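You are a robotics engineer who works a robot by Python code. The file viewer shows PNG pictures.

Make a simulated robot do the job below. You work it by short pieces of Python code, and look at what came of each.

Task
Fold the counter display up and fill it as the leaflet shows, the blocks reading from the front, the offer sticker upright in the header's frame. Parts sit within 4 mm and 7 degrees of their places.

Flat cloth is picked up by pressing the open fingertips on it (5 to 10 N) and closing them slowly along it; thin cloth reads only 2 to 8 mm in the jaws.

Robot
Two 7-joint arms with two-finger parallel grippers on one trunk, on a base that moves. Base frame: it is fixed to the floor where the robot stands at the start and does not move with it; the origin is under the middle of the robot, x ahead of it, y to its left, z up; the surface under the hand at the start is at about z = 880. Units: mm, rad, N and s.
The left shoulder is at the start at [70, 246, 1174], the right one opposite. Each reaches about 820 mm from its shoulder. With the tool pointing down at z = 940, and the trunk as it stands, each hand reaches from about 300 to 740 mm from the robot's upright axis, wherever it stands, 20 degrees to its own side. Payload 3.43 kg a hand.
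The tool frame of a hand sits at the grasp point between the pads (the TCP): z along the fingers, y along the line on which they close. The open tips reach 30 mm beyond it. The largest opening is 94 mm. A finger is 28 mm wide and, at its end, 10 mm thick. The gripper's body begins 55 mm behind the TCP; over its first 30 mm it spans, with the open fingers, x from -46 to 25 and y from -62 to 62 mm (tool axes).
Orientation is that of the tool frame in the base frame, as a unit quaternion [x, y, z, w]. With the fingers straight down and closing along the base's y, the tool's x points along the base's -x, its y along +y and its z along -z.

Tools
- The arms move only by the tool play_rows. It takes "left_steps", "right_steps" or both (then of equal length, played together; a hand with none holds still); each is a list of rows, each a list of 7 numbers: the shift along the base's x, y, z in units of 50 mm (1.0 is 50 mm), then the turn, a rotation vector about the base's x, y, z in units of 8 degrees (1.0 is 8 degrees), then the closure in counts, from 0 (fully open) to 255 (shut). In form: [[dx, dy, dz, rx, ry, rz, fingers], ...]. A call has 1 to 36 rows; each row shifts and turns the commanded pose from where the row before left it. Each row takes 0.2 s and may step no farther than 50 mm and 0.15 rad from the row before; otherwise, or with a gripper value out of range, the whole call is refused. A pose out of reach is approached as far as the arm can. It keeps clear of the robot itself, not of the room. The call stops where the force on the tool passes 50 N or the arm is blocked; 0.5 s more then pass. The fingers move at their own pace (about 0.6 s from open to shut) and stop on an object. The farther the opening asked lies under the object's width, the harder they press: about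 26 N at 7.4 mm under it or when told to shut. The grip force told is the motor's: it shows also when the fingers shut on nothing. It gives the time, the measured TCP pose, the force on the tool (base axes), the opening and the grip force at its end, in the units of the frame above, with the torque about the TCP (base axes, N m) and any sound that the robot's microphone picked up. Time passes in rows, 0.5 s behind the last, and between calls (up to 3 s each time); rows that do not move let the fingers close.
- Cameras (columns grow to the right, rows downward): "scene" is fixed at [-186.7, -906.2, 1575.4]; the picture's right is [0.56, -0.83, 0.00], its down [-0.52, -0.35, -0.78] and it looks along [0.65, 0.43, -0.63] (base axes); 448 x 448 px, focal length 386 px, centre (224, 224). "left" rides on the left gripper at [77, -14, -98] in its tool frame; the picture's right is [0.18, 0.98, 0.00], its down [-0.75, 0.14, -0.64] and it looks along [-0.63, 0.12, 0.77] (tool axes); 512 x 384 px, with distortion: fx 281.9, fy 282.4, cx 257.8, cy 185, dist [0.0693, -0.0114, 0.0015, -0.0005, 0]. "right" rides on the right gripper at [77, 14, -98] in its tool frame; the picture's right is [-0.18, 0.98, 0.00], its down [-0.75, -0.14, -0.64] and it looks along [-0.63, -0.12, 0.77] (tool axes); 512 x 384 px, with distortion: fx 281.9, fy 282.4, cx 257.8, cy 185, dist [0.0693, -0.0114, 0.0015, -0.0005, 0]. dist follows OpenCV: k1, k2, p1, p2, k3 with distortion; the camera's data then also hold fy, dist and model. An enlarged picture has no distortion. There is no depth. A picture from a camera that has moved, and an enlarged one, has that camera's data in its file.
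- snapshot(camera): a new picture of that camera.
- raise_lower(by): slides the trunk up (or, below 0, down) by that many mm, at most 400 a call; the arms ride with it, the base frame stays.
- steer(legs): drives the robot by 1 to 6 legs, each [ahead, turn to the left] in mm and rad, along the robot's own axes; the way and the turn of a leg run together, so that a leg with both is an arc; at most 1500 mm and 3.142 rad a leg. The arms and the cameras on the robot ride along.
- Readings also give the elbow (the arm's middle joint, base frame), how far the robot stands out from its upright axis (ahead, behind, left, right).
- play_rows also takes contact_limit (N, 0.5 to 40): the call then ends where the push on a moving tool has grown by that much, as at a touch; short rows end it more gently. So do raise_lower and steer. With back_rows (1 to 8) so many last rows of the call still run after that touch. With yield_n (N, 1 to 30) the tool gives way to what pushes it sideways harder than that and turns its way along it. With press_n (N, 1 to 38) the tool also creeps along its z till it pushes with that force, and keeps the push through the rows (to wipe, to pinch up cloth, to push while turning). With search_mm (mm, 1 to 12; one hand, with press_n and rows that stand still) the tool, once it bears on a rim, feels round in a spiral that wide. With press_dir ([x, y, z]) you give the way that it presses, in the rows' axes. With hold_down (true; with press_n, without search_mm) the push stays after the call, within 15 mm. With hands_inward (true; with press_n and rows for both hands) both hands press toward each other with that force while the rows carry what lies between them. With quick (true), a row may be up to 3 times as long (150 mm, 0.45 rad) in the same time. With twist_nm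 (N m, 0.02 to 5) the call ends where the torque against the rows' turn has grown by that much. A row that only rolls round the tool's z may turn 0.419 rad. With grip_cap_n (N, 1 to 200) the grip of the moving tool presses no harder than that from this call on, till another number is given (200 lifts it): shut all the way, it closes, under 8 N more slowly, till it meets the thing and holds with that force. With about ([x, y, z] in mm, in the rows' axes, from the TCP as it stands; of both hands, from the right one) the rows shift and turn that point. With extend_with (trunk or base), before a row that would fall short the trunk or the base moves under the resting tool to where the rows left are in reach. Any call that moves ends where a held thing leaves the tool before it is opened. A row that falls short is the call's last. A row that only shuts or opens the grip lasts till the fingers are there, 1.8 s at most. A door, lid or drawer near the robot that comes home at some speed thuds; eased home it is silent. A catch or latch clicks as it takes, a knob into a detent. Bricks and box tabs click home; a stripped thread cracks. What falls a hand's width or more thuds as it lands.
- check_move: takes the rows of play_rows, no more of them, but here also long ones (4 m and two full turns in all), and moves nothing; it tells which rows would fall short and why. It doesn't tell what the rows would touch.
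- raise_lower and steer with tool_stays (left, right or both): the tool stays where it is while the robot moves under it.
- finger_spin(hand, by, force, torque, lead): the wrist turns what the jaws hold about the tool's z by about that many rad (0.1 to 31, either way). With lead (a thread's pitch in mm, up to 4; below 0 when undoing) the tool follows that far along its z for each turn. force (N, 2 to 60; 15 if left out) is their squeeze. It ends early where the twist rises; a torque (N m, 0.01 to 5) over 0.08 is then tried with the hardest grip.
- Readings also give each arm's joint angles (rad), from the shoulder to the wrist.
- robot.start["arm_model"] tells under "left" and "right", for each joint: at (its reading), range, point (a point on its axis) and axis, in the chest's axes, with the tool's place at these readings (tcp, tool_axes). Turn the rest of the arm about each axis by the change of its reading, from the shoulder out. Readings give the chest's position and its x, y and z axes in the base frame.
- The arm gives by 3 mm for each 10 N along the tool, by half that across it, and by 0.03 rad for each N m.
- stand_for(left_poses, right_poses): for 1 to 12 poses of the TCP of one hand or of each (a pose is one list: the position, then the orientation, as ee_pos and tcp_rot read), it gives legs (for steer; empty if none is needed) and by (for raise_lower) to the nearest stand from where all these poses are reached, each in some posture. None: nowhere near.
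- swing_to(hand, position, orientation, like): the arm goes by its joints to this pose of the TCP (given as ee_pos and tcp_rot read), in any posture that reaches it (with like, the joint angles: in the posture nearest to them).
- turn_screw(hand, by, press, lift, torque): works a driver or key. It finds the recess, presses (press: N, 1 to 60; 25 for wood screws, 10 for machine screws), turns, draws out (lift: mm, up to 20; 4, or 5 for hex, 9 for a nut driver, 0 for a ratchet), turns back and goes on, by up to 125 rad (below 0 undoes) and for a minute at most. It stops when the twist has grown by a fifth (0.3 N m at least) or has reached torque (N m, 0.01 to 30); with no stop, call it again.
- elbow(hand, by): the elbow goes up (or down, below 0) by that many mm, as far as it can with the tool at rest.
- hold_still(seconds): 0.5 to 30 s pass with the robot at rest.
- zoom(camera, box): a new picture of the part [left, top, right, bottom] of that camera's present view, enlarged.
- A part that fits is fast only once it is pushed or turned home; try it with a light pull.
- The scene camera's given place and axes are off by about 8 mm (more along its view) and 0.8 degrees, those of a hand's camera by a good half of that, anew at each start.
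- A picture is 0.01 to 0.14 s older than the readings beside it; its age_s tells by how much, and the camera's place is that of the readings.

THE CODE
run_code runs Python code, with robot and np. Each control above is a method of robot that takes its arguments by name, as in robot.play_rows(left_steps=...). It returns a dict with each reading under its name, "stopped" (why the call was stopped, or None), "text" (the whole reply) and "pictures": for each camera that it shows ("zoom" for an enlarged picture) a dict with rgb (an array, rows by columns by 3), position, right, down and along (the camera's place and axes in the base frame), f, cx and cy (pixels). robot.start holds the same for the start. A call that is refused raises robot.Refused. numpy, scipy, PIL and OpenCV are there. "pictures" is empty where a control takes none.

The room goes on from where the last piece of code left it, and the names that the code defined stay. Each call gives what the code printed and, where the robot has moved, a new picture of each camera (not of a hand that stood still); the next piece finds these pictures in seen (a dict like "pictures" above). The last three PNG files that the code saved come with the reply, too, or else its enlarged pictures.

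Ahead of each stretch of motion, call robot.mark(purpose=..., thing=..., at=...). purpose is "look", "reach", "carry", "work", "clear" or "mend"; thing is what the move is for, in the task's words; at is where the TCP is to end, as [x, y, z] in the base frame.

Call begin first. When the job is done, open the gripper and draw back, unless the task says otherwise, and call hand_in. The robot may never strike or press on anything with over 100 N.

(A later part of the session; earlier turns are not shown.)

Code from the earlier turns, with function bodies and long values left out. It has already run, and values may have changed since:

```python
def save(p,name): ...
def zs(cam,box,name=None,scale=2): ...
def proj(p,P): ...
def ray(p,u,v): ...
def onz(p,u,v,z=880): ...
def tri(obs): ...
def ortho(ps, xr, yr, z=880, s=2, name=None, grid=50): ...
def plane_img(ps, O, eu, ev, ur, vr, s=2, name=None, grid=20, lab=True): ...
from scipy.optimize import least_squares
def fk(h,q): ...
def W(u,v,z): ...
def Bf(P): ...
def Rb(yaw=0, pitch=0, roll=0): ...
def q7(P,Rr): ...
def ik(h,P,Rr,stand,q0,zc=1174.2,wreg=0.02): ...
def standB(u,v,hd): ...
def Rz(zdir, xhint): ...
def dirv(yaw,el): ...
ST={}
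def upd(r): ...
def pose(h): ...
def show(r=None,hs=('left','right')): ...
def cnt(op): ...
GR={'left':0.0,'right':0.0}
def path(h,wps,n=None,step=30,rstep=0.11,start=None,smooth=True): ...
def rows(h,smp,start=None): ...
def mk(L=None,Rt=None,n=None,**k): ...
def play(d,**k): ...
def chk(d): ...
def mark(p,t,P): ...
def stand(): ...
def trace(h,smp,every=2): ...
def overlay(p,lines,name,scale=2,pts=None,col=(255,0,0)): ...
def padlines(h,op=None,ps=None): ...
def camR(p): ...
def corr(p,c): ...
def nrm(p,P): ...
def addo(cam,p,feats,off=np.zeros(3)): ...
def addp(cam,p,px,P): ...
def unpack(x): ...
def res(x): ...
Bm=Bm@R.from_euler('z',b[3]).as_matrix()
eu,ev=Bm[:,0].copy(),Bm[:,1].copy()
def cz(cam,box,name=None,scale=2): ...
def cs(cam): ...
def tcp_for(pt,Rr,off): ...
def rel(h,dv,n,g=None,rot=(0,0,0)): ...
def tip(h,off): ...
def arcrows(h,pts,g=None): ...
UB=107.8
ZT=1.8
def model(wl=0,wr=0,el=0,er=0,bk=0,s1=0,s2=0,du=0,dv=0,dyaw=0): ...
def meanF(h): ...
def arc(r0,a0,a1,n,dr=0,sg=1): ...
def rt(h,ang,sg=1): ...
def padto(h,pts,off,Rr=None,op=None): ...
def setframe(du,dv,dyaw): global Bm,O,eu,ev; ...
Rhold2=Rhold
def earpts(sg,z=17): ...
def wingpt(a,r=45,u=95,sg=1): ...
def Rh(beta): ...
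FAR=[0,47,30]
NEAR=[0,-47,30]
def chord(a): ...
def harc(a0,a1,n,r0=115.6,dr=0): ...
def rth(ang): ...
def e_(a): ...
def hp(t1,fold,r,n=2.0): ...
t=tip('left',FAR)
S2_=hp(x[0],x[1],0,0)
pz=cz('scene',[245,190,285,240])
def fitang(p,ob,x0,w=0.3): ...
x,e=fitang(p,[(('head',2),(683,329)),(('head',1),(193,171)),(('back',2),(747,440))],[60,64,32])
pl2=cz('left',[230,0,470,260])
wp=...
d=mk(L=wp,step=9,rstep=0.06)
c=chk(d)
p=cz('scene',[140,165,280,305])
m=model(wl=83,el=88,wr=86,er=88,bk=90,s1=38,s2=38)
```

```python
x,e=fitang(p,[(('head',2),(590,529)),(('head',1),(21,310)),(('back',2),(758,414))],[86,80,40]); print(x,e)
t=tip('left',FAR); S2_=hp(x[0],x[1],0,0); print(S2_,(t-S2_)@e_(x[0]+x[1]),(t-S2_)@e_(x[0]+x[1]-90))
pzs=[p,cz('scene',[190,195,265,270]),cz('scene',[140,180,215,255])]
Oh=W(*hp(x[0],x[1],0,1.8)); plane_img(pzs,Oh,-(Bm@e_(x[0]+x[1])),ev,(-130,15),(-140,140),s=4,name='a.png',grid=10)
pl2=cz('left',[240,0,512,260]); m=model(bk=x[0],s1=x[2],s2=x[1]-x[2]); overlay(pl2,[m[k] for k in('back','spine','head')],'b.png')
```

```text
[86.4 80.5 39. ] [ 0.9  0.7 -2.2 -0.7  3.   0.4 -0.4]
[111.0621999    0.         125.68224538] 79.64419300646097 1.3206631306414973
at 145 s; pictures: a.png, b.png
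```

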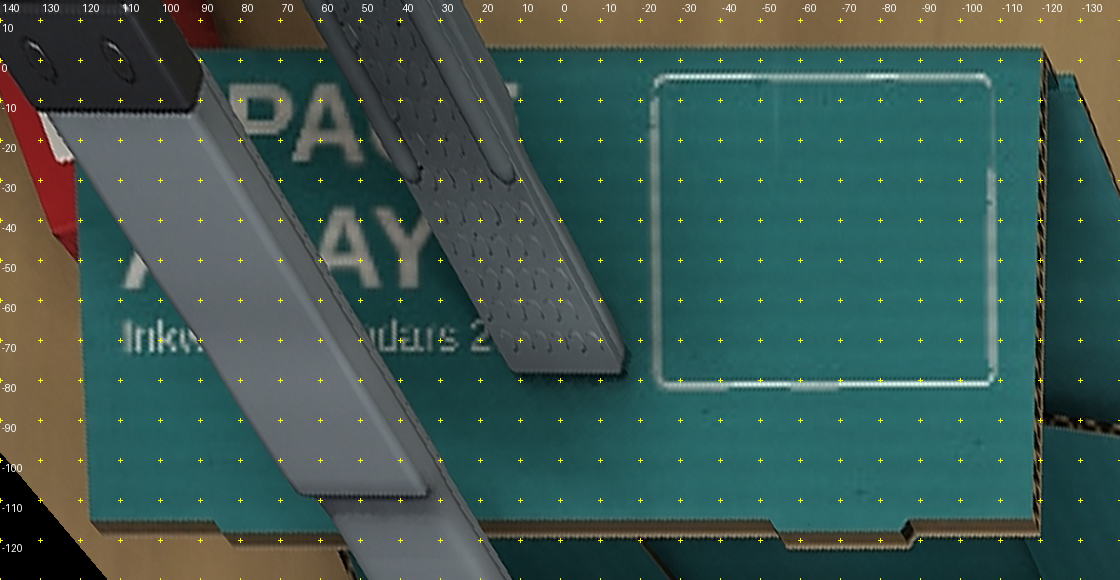

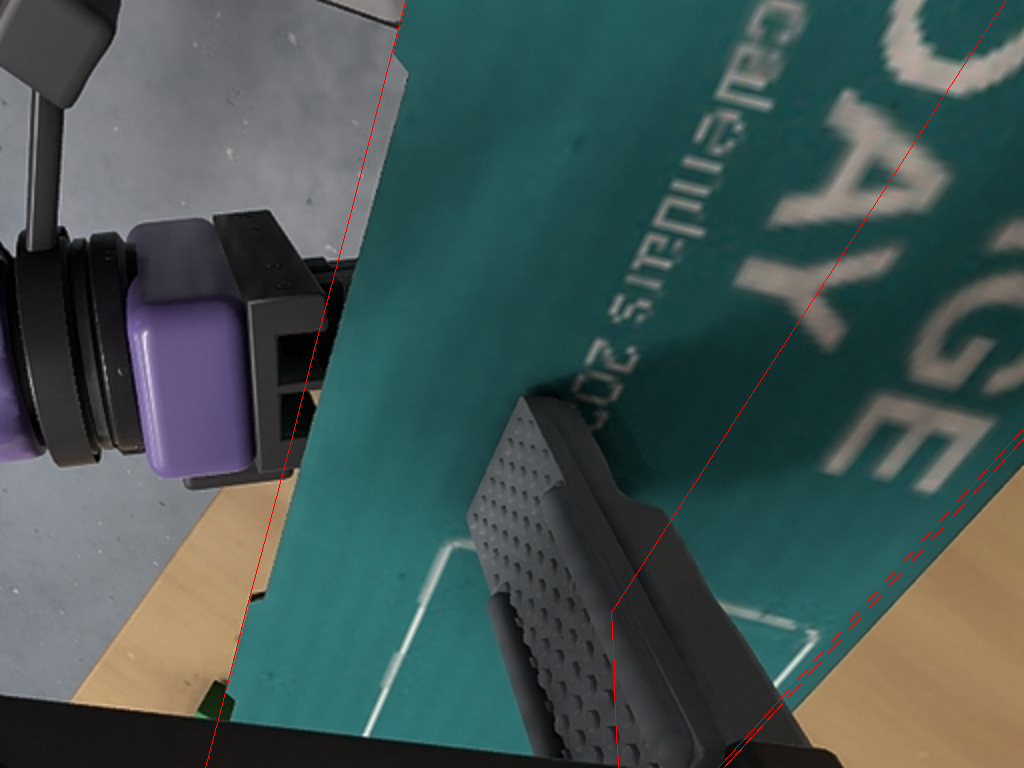

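```python
def seq(h,lst):
    # lst of (P,R,opening) one per row
    return rows(h,[(P,Rr,cnt(op)) for P,Rr,op in lst])
t0=tip('left',FAR).astype(float); t0[1]=-1
t1=t0+[-5,0,-1]
L_=[]
for k in np.linspace(0,1,11)[1:]:
    op=94*(1-k)+3*k; Rr=Rh(22); L_.append((tcp_for(t0+(t1-t0)*k,Rr,[0,op/2,30]),Rr,op))
for bb in (17,11,5,0,-3):
    Rr=Rh(bb); L_.append((tcp_for(t1,Rr,[0,1.5,30]),Rr,3))
mark('work','fold the header over',L_[-1][0])
d={'left_steps':seq('left',L_)}; c=chk(d)
GR['left']=d['left_steps'][-1][6]; d['left_steps']+=rel('left',[0,0,0],3)
r=play(d); print(tip('left',[0,0,30]),meanF('left'))
p=cz('scene',[140,165,280,305],'b.png')
```

```text
15 rows: every row is in reach
t 149.0 stopped: None | ['left_mean force: [-0.34, 0.3, 1.08]', 'right_mean force: [0.72, -1.92, 26.51]']
left uvz [ 25.5  -2.  174.7] z [ 0.051 -0.007 -0.999] x [-0.    1.   -0.01] F [0.4 0.3 0.5] T [-0.01 -0.02  0.  ] op 3.9 g 0.1 q [ 2.71  0.3   0.8   2.2  -0.4  -1.13  0.74]
[ 27.02  -2.2  144.74] [-0.32  0.32  1.08]
at 149 s; pictures: scene, left, b.png
```

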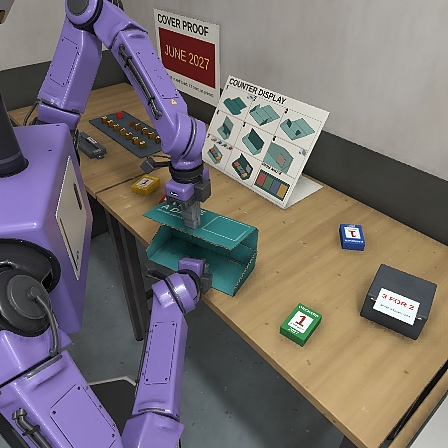

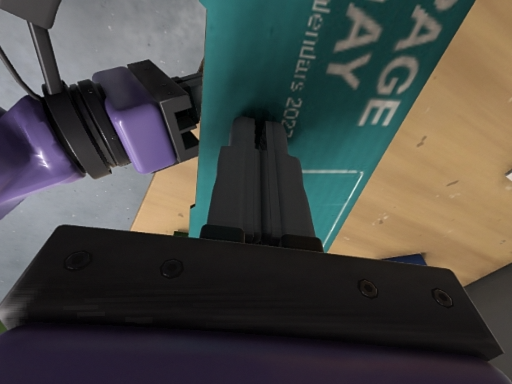

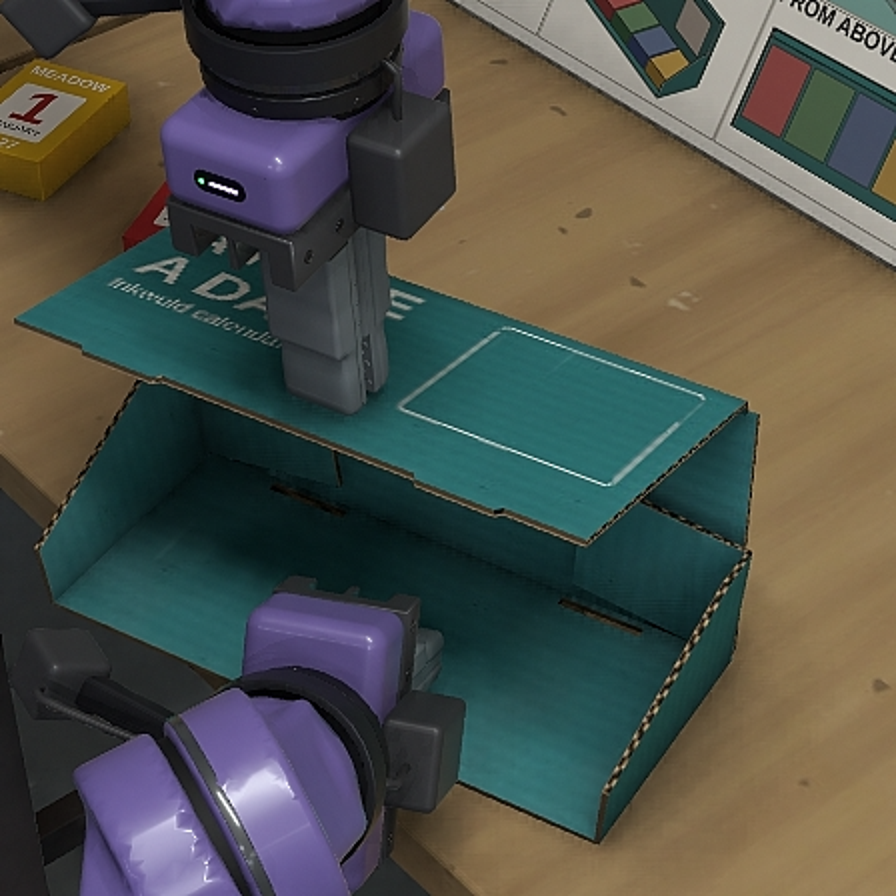

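```python
tn=tip('left',[0,-1.9,30]).astype(float); print(tn)
L_=[]
for k in np.linspace(0,1,11)[1:]:
    op=3.9*(1-k)+92*k; Rr=Rh(-3+3*k); L_.append((tcp_for(tn+[0,0,-2*k],Rr,[0,-op/2,30]),Rr,op))
mark('work','fold the header over',L_[-1][0])
r=play({'left_steps':seq('left',L_)}); print(tip('left',[0,-46,30]),tip('left',[0,46,30]))
Rr=Rhold2
wR=[(tcp_for((42,-17,15),Rr,[0,0,30]),Rr,0),(tcp_for((0,-45,15),Rr,[0,0,30]),Rr,0),(tcp_for((-35,-80,17),Rr,[0,0,30]),Rr,0)]
d=mk(Rt=wR,step=18); c=chk(d); trace('right',path('right',wR),1)
```

```text
[ 25.13  -2.21 144.64]
t 151.6 stopped: None | []
left uvz [ 70.5  -1.1 173.2] z [-0.001  0.007 -1.   ] x [0.   1.   0.01] F [-0.4  0.4  1.3] T [-0.01  0.07  0.01] op 92.4 g 0.0 q [ 2.66  0.42  0.72  2.14 -0.42 -1.19  0.63]
[ 24.44  -0.82 143.25] [116.44  -0.97 143.15]
7 rows: every row is in reach
0 [  7. -32.  30.] err 0.0 marg 0.21 [ 0.54  0.79  1.93  2.31 -2.45 -0.78  2.11] elb [-457. -215.  106.] d 310
1 [-21. -49.  30.] err 0.0 marg 0.14 [ 0.51  0.92  1.96  2.37 -2.42 -0.7   2.05] elb [-491. -219.  126.] d 293
2 [-41. -67.  31.] err 0.0 marg 0.11 [ 0.51  1.04  1.97  2.4  -2.38 -0.61  1.99] elb [-515. -224.  149.] d 284
3 [-60. -87.  32.] err 0.0 marg 0.10 [ 0.54  1.16  1.96  2.42 -2.31 -0.51  1.91] elb [-536. -228.  177.] d 280
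at 152 s; pictures: scene, left
```

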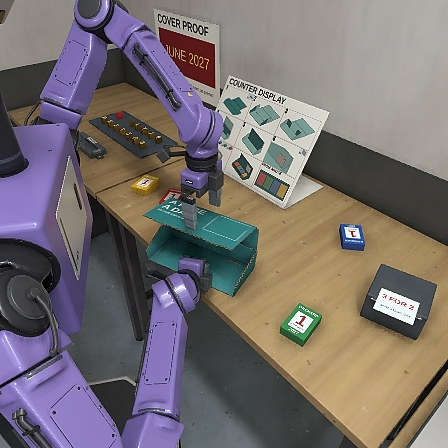

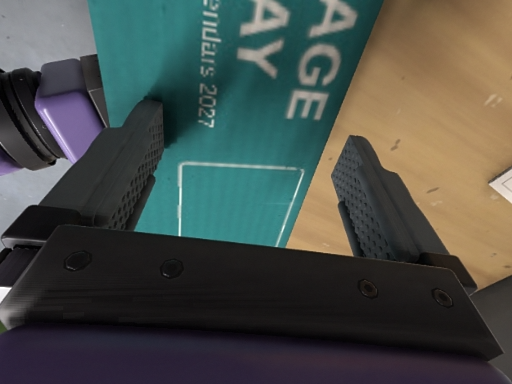

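```python
mark('clear','display floor',wR[-1][0])
r=play({'right_steps':rel('right',[0,0,9],3)}); t=tip('right',[0,0,30]); print(t)
if ST['right_wrist_force'][2]<2 and t[2]>11:
    wR=[(tcp_for((0,-45,16),Rr,[0,0,30]),Rr,0),(tcp_for((-35,-80,17),Rr,[0,0,30]),Rr,0)]
    r=play(mk(Rt=wR,step=18))
show()
p=cz('scene',[140,165,280,305]); m=model(wl=83,el=88,wr=86,er=88,bk=88,s1=41,s2=41); overlay(p,list(m.values()),'b.png')
```

```text
t 152.6 stopped: None | []
right uvz [ 18.2 -22.6  24.5] z [ 0.841  0.236 -0.487] x [-0.27  0.96 -0.  ] F [ 0.9 -1.2 11.2] T [ 0.03 -0.21 -0.01] op 0.0 g 20.1 q [ 0.55  0.74  1.89  2.28 -2.53 -0.77  2.16]
[ 43.38 -15.53   9.9 ]
left uvz [ 71.4  -1.  171.9] z [-0.001  0.007 -1.   ] x [0.   1.   0.01] F [-0.6  1.5  1.2] T [ 0.01  0.1  -0.08] op 92.4 g 0.7 q [ 2.66  0.42  0.72  2.14 -0.42 -1.19  0.63]
right uvz [ 18.2 -22.6  24.5] z [ 0.841  0.236 -0.487] x [-0.27  0.96 -0.  ] F [ 0.9 -1.2 11.2] T [ 0.03 -0.21 -0.01] op 0.0 g 20.1 q [ 0.55  0.74  1.89  2.28 -2.53 -0.77  2.16]
at 153 s; pictures: scene, b.png
```

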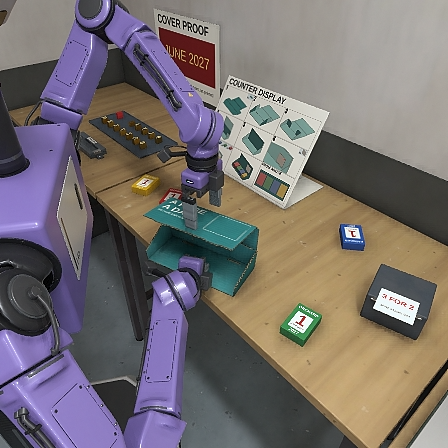

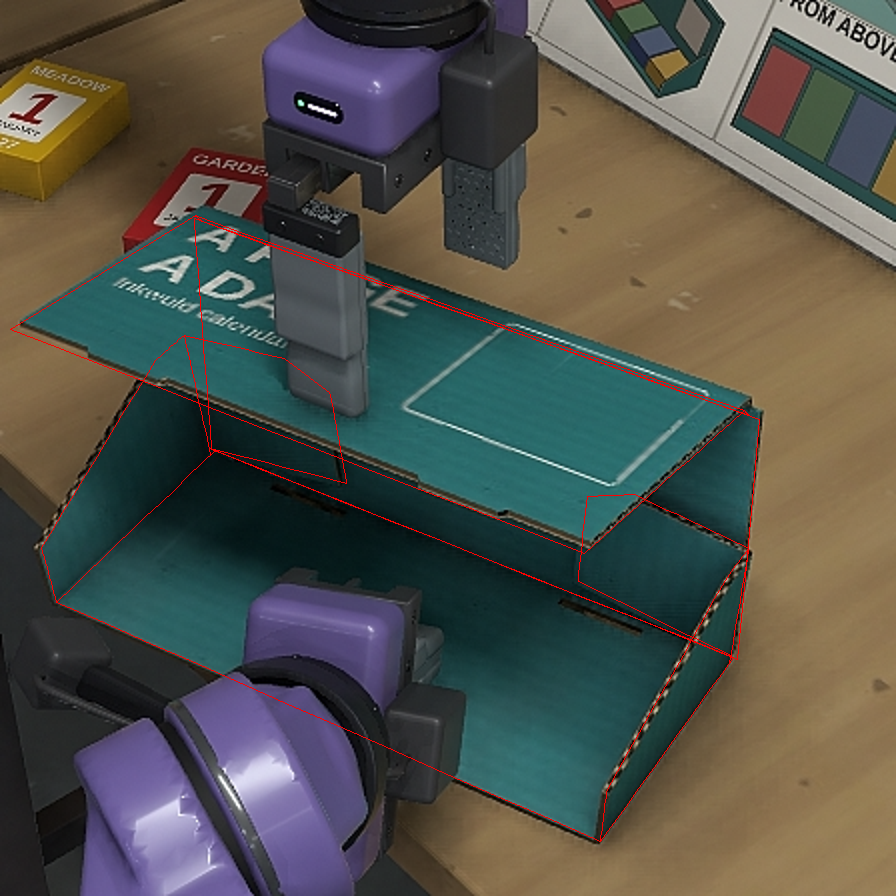

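```python
r=play({'right_steps':rel('right',[0,0,11],3)}); t=tip('right',[0,0,30]); print(t)
if ST['right_wrist_force'][2]<2 and t[2]>12:
    wR=[(tcp_for((0,-45,16),Rr,[0,0,30]),Rr,0),(tcp_for((-35,-80,17),Rr,[0,0,30]),Rr,0)]
    r=play(mk(Rt=wR,step=18))
show()
p=cz('scene',[140,165,280,305]); m=model(wl=83,el=88,wr=86,er=88,bk=88,s1=41,s2=41); overlay(p,list(m.values()),'b.png')
```

```text
t 153.7 stopped: None | []
right uvz [ 18.7 -22.1  29.9] z [ 0.832  0.235 -0.503] x [-0.27  0.96  0.  ] F [0.2 0.3 1.2] T [ 0.01 -0.05  0.02] op 0.0 g 20.1 q [ 0.58  0.74  1.89  2.29 -2.49 -0.81  2.17]
[ 43.65 -15.02  14.82]
t 155.4 stopped: None | []
right uvz [-57.9 -87.8  33.7] z [ 0.833  0.237 -0.499] x [-0.27  0.96  0.  ] F [-0.9 -0.2  0.5] T [0.   0.   0.01] op 0.0 g 20.3 q [ 0.62  1.18  1.88  2.42 -2.34 -0.49  1.96]
left uvz [ 71.8  -2.8 171.8] z [ 0.     0.008 -1.   ] x [0.   1.   0.01] F [-0.7 -0.1  1.2] T [ 0.03  0.07 -0.03] op 92.4 g 0.4 q [ 2.66  0.42  0.72  2.15 -0.43 -1.18  0.63]
right uvz [-57.9 -87.8  33.7] z [ 0.833  0.237 -0.499] x [-0.27  0.96  0.  ] F [-0.9 -0.2  0.5] T [0.   0.   0.01] op 0.0 g 20.3 q [ 0.62  1.18  1.88  2.42 -2.34 -0.49  1.96]
at 155 s; pictures: scene, right, b.png
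```

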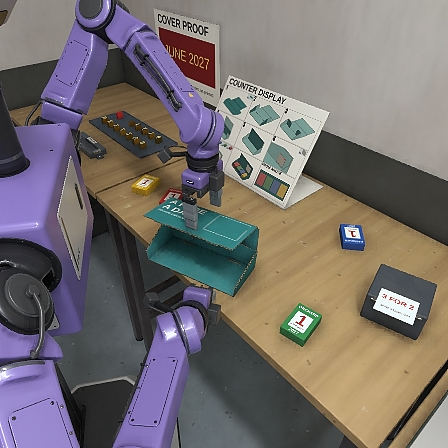

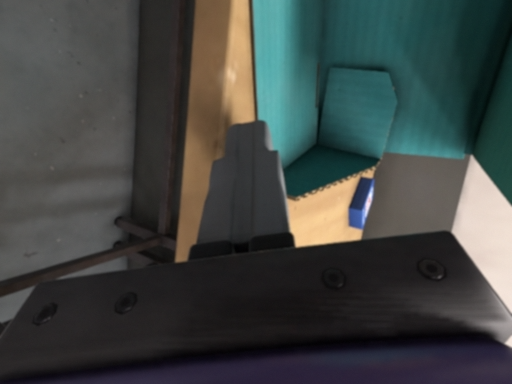

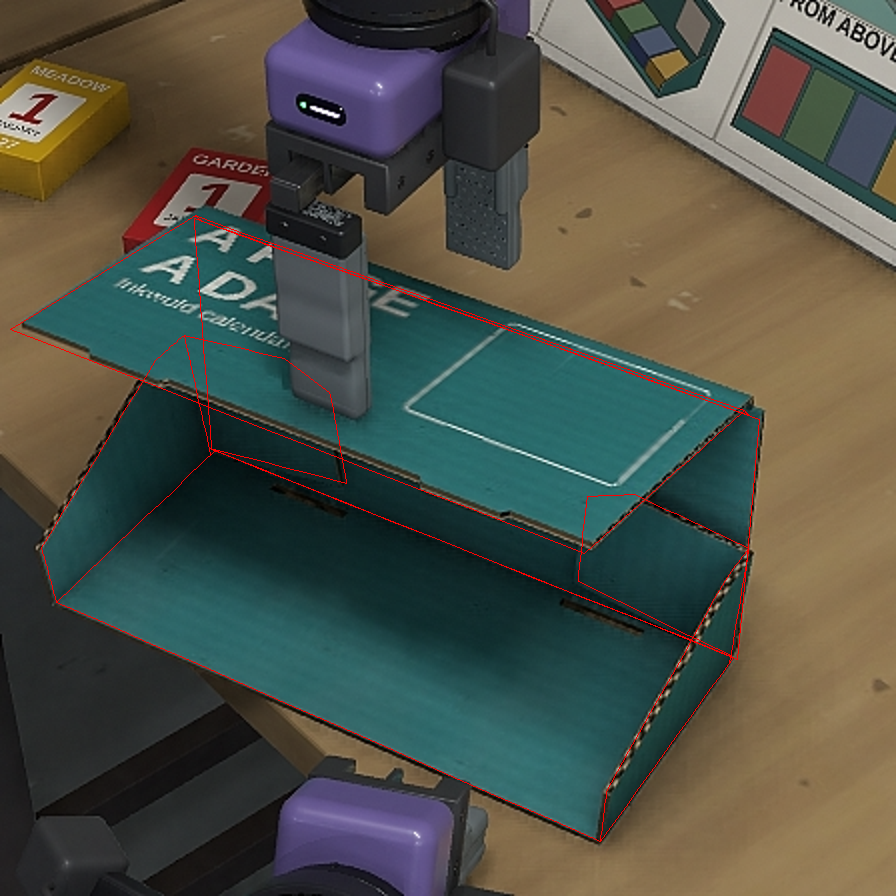

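```python
pl2=cz('left',[250,40,430,250],'a.png'); plf=cs('left')
plane_img([plf,pl2],W(0,0,123),eu,ev,(60,150),(-130,90),s=5,name='b.png',grid=10)
pz=cz('scene',[240,210,272,242]); m=model(bk=86.5,s1=41,s2=41.5); overlay(pz,[m[k] for k in('back','spine','head')],'c.png')
print(tip('left',[0,-46.2,30]),tip('left',[0,46.2,30]))
```

```text
[ 25.57  -2.53 141.79] [117.97  -2.55 141.81]
at 155 s; pictures: a.png, b.png, c.png
```

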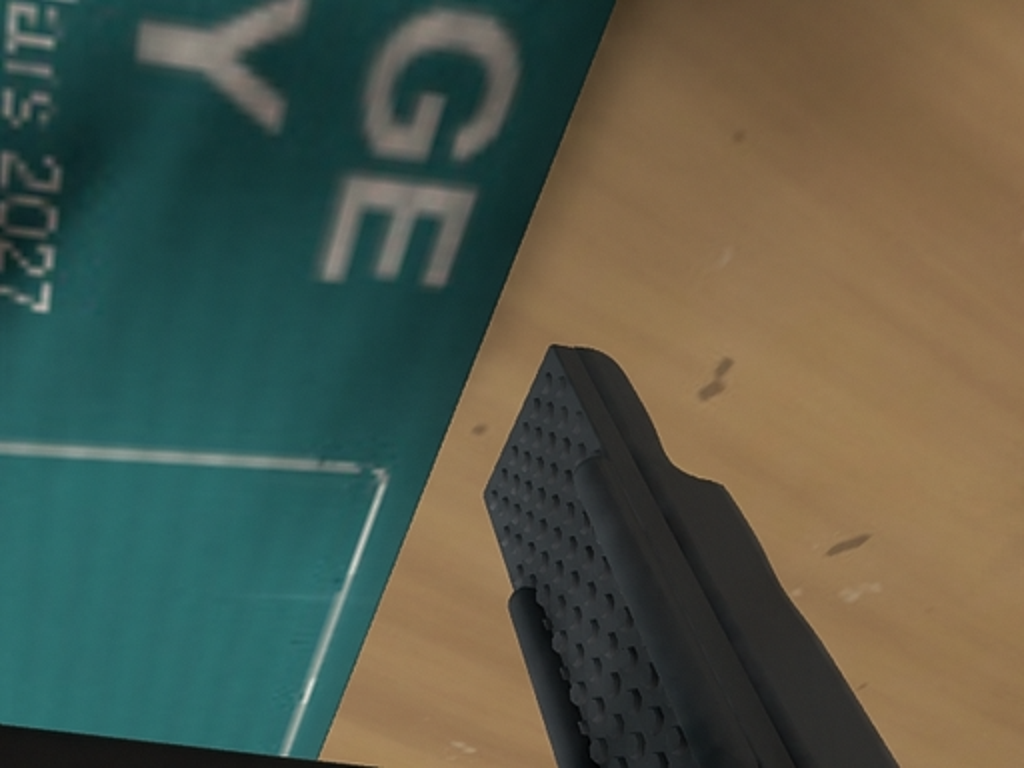

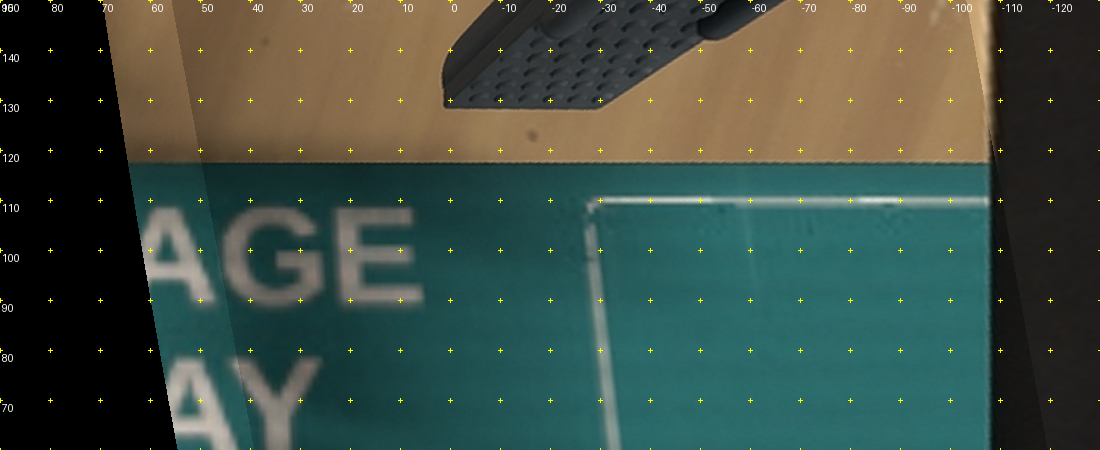

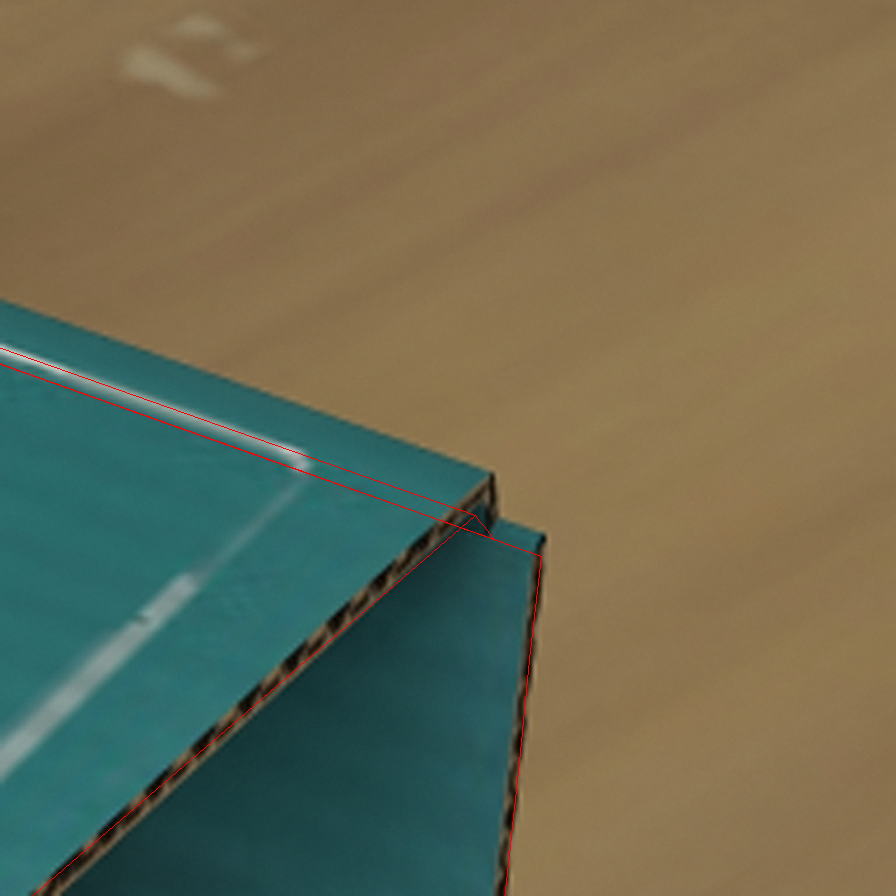

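```python
tn=tip('left',[0,-46.2,30]).astype(float)
L_=[(tcp_for(tn+[0.7,0,0],Rh(bb),[0,-47,30]),Rh(bb),94) for bb in (0,3,6,9,12,15,18,21)]
mark('work','fold the header over',L_[-1][0])
r=play({'left_steps':seq('left',L_)+[[0,0,0,0,0,0,0]]*3},contact_limit=5)
print(tip('left',NEAR),tip('left',FAR),meanF('left'))
pl2=cz('left',[250,40,430,250],'a.png')
p=cz('scene',[140,165,280,305]); m=model(wl=83,el=88,wr=86,er=88,bk=88,s1=20,s2=62); overlay(p,list(m.values()),'b.png')
```

```text
t 157.6 stopped: stopped in row 8 (left hand): the force on the tool changed by as much as was asked; the commanded pose now lies on the row's line, as far along as the tool got | []
left uvz [ 78.9  -3.8 160.6] z [-0.261  0.001 -0.965] x [0. 1. 0.] F [ 0.1 -0.2  1.4] T [-0.02  0.05  0.  ] op 92.4 g 0.3 q [ 2.52  0.58  0.71  2.08 -0.31 -1.21  0.45]
[ 25.71  -3.66 143.9 ] [116.45  -3.88 119.38] [-0.32  0.32  1.08]
at 158 s; pictures: scene, left, a.png, b.png
```

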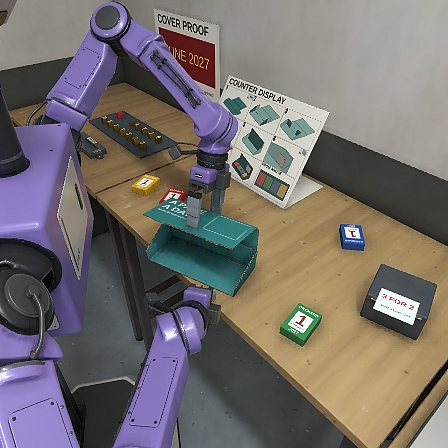

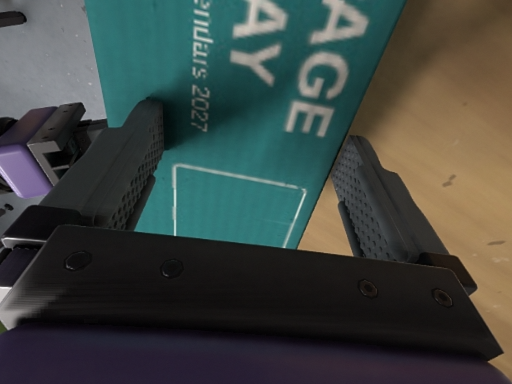

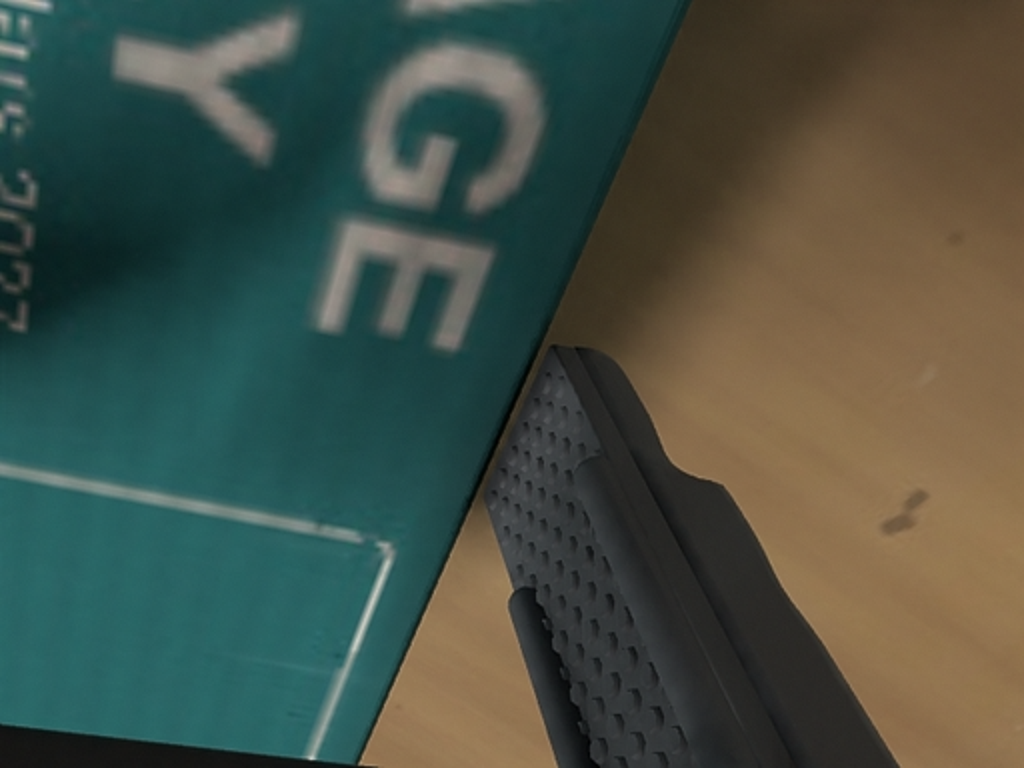

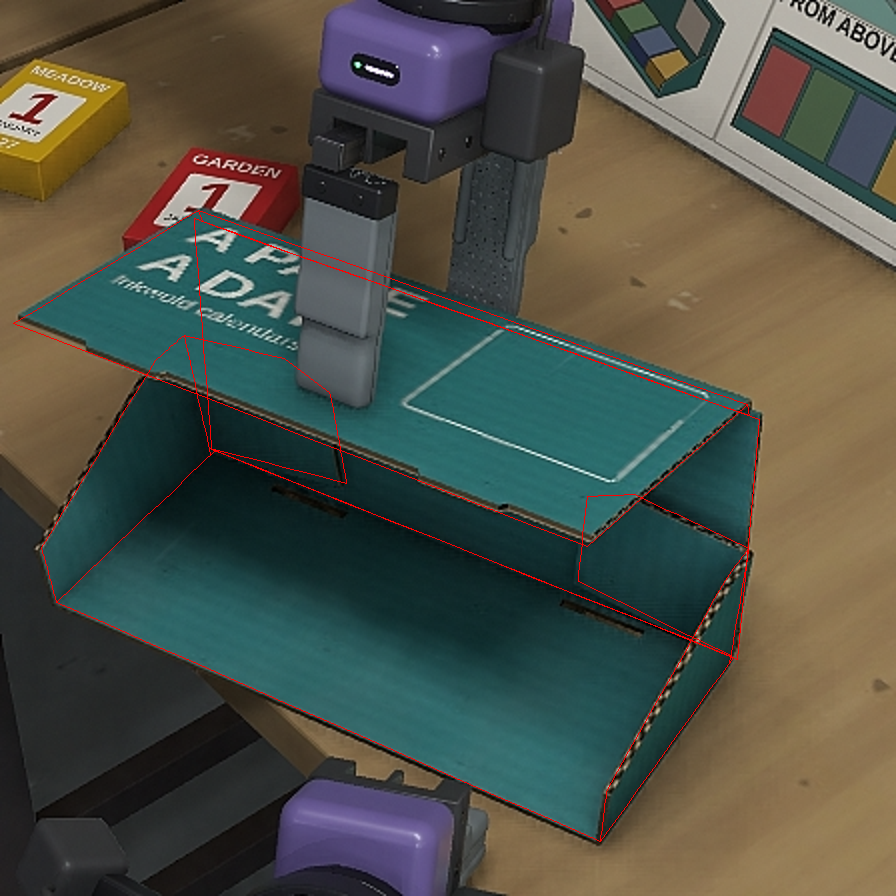

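```python
tf=tip('left',[0,46.2,30]).astype(float); Rr=pose('left')[1]; print(tf)
L_=[(tcp_for(tf+[0,0,0.3],Rr,[0,op/2,30]),Rr,op) for op in (88.5,84.5,80.5,80.5,80.5)]
mark('work','fold the header over',L_[-1][0])
r=play({'left_steps':seq('left',L_)}); o=ST['left_opening']; tn=tip('left',[0,-o/2,30]).astype(float); print(tn,tip('left',[0,o/2,30]))
L_=[(tcp_for(tn,Rr,[0,-op/2,30]),Rr,op) for op in (85,89.5,94,94)]
r=play({'left_steps':seq('left',L_)}); print(tip('left',NEAR),tip('left',FAR))
plf=cs('left'); pl2=cz('left',[250,40,430,250],'a.png')
plane_img([plf,pl2],W(0,0,121),eu,ev,(60,150),(-130,90),s=5,name='b.png',grid=10)
```

```text
[115.68  -3.87 119.58]
t 159.7 stopped: None | ['left_mean force: [0.01, -0.06, 1.11]', 'right_mean force: [-0.03, 0.13, -0.18]']
left uvz [ 84.7  -2.7 159.5] z [-0.265  0.003 -0.964] x [0. 1. 0.] F [0.  0.1 0.9] T [-0.03  0.06  0.02] op 80.9 g 1.0 q [ 2.52  0.59  0.7   2.08 -0.31 -1.22  0.44]
[ 37.74  -2.54 141.29] [115.75  -2.71 119.86]
t 160.7 stopped: None | []
left uvz [ 89.4  -2.4 158.1] z [-0.262 -0.003 -0.965] x [ 0.  1. -0.] F [-0.1  0.   1.7] T [ 0.02  0.08 -0.05] op 93.9 g 0.2 q [ 2.52  0.59  0.69  2.07 -0.32 -1.22  0.44]
[ 36.2   -2.38 141.48] [126.91  -2.65 116.82]
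at 161 s; pictures: scene, left, a.png, b.png
```

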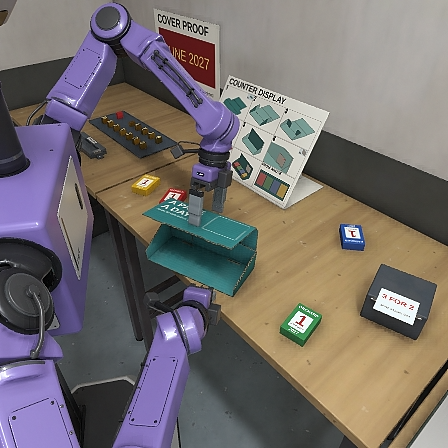

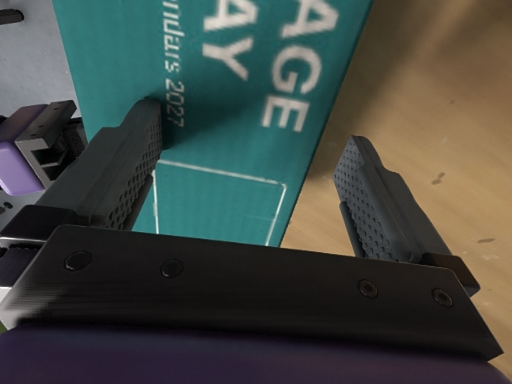

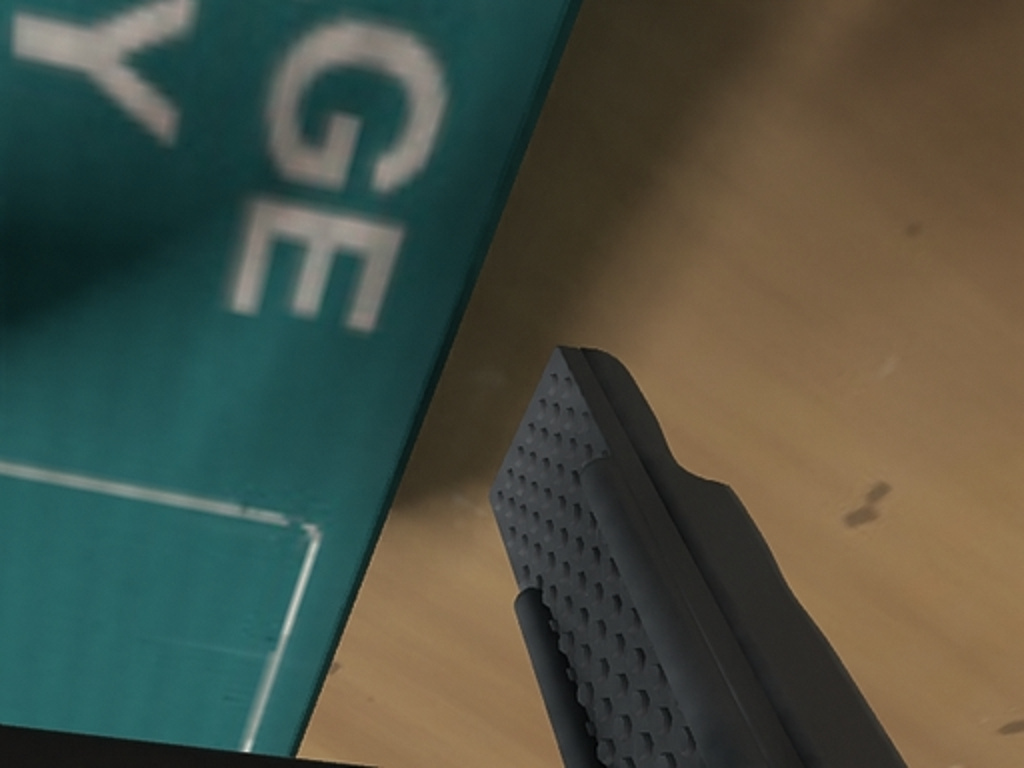

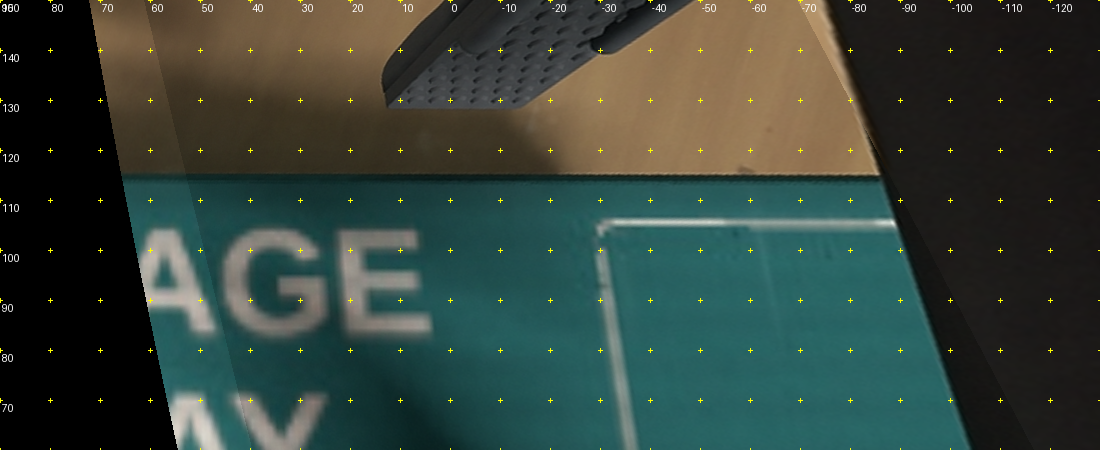

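```python
def hp2(t1,s1,F,r,n=2.0):
    return np.array([UB,0,ZT])+118.5*e_(t1)+7*e_(t1+s1)+r*e_(t1+F)+n*e_(t1+F-90)
print(hp2(87,18,81,76))
def strad(Fs,last):
    L_=[]; 
    for F in Fs:
        t1=np.interp(F,[81,100],[87,89.5]); s1=18+(F-81)*0.55; pn=hp2(t1,s1,F,75.5)+[0,-2,0]
        bb=np.interp(F,[81,120],[15,0]); uf=np.interp(F,[81,100,125],[124,116,111.5])
        op=min(94,(uf-pn[0])/np.cos(np.radians(bb)))
        if abs(op-last)<3.2: op=last
        last=op; Rr=Rh(bb); L_.append((tcp_for(pn,Rr,[0,-op/2,30]),Rr,op))
    return L_
L_=strad(np.arange(85,151,5),94)
for P,Rr,op in L_: print(np.round(Bf(P+Rr.apply([0,-op/2,30])),1),np.round(Bf(P+Rr.apply([0,op/2,30])),1),round(op,1))
mark('work','fold the header over',L_[-1][0])
d={'left_steps':seq('left',L_)}; d['left_steps']+=[[0,0,0,0,0,0,d['left_steps'][-1][6]]]*3; c=chk(d)
r=play(d,contact_limit=9); o=ST['left_opening']; print(tip('left',[0,-o/2,30]),tip('left',[0,o/2,30]),meanF('left'))
p=cz('scene',[140,185,280,305]); m=model(wl=83,el=88,wr=86,er=88,bk=89.5,s1=56,s2=94); overlay(p,list(m.values()),'b.png')
cz('scene',[235,215,275,255],'c.png')
```

```text
[ 38.26668322   0.         144.65666436]
[ 36.2  -2.  138.7] [122.3  -2.  118. ] 88.6
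[ 33.6  -2.  131.2] [120.4  -2.  113.4] 88.6
[ 31.8  -2.  123.6] [119.1  -2.  108.8] 88.6
[ 30.8  -2.  116. ] [118.5  -2.  104.1] 88.6
[ 31.7  -2.  109.3] [115.1  -2.  100.9] 83.9
[ 33.1  -2.  102.8] [116.8  -2.   97.2] 83.9
[35.2 -2.  96.5] [113.3  -2.   93.8] 78.2
[37.7 -2.  90.3] [112.4  -2.   90.3] 74.7
[40.8 -2.  84.4] [111.5  -2.   84.4] 70.7
[44.4 -2.  78.8] [111.5  -2.   78.8] 67.1
[48.4 -2.  73.6] [111.5  -2.   73.6] 63.1
[52.9 -2.  68.7] [111.5  -2.   68.7] 58.6
[57.8 -2.  64.2] [111.5  -2.   64.2] 53.7
[63.  -2.  60.2] [111.5  -2.   60.2] 48.5
17 rows: every row is in reach
t 164.6 stopped: None | ['left_mean force: [-0.38, 0.24, 3.01]', 'right_mean force: [0.02, 0.11, -0.03]']
left uvz [87.5 -2.2 90.3] z [-0.003  0.    -1.   ] x [0. 1. 0.] F [-1.2 -0.4  3.3] T [0.03 0.15 0.01] op 47.8 g 1.0 q [ 2.5   0.35  0.6   2.16 -0.66 -0.93  0.61]
[63.55 -2.15 60.37] [111.35  -2.23  60.23] [-0.36  0.27  3.01]
at 165 s; pictures: scene, left, b.png, c.png
```

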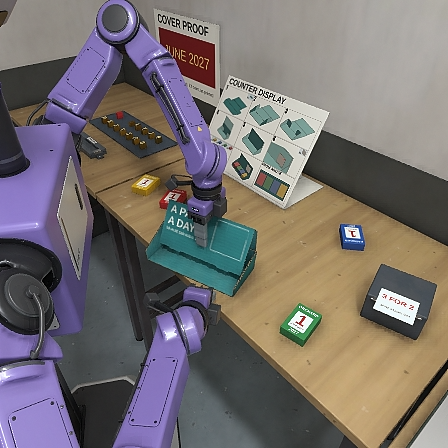

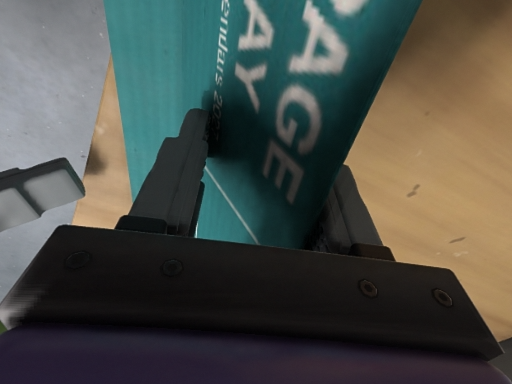

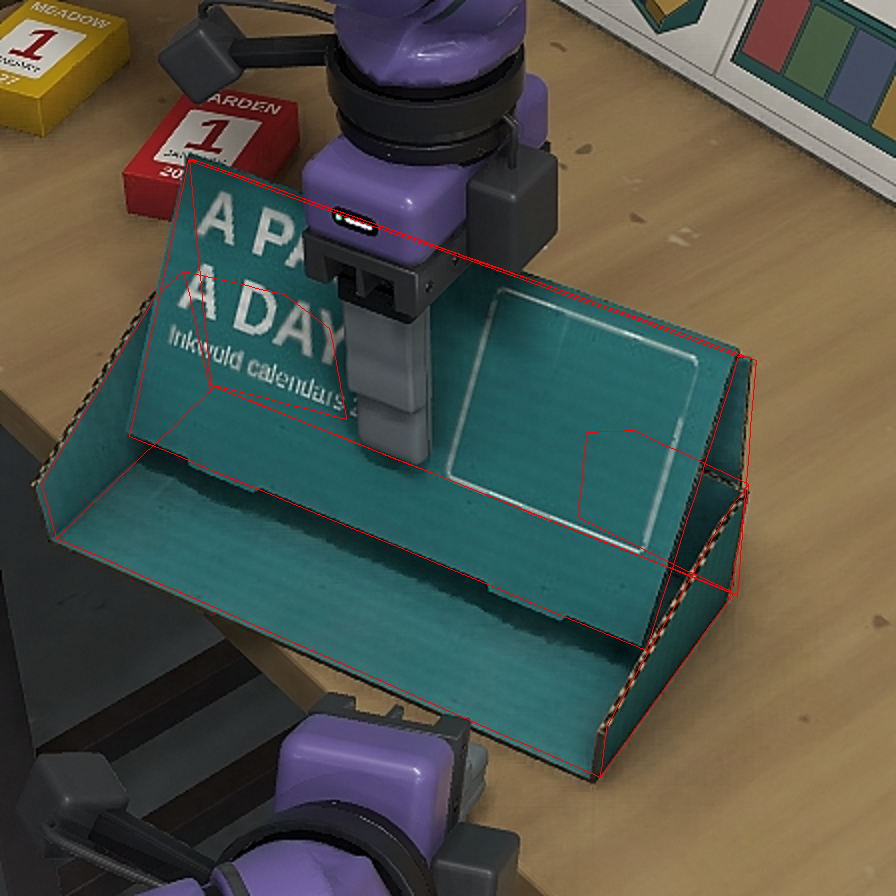

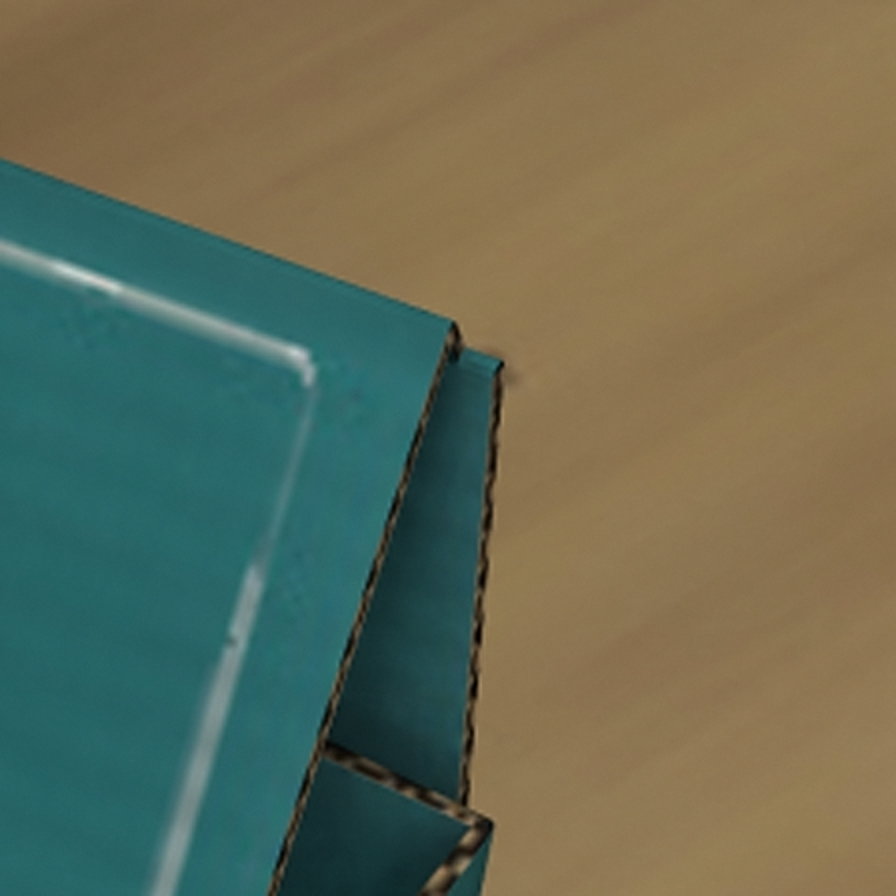

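```python
def section(t1,s1,s2,v,du=0,th=1.8,hz=0.9):
    o=np.array([UB+du,0,hz]); out=[]; ang=0
    for da,L,vv in((t1,119.4,v+4.3*np.sign(v)),(s1,7,v),(s2,115.6,v)):
        ang+=da; dd=e_(ang); n=e_(ang-90)*th/2; q=np.array([0,vv,0])
        out.append([W(*(x+q)) for x in(o+n,o+dd*L+n,o+dd*L-n,o-n,o+n)]); o=o+dd*L
    return out
pz=cz('scene',[247,222,265,240])
for i,s1 in enumerate((30,50)):
    overlay(pz,section(89.5,s1,150-s1,-121.5,du=-0.5),'ab'[i]+'.png')
cz('right',[230,0,512,250],'c.png')
```

```text
at 165 s; pictures: a.png, b.png, c.png
```

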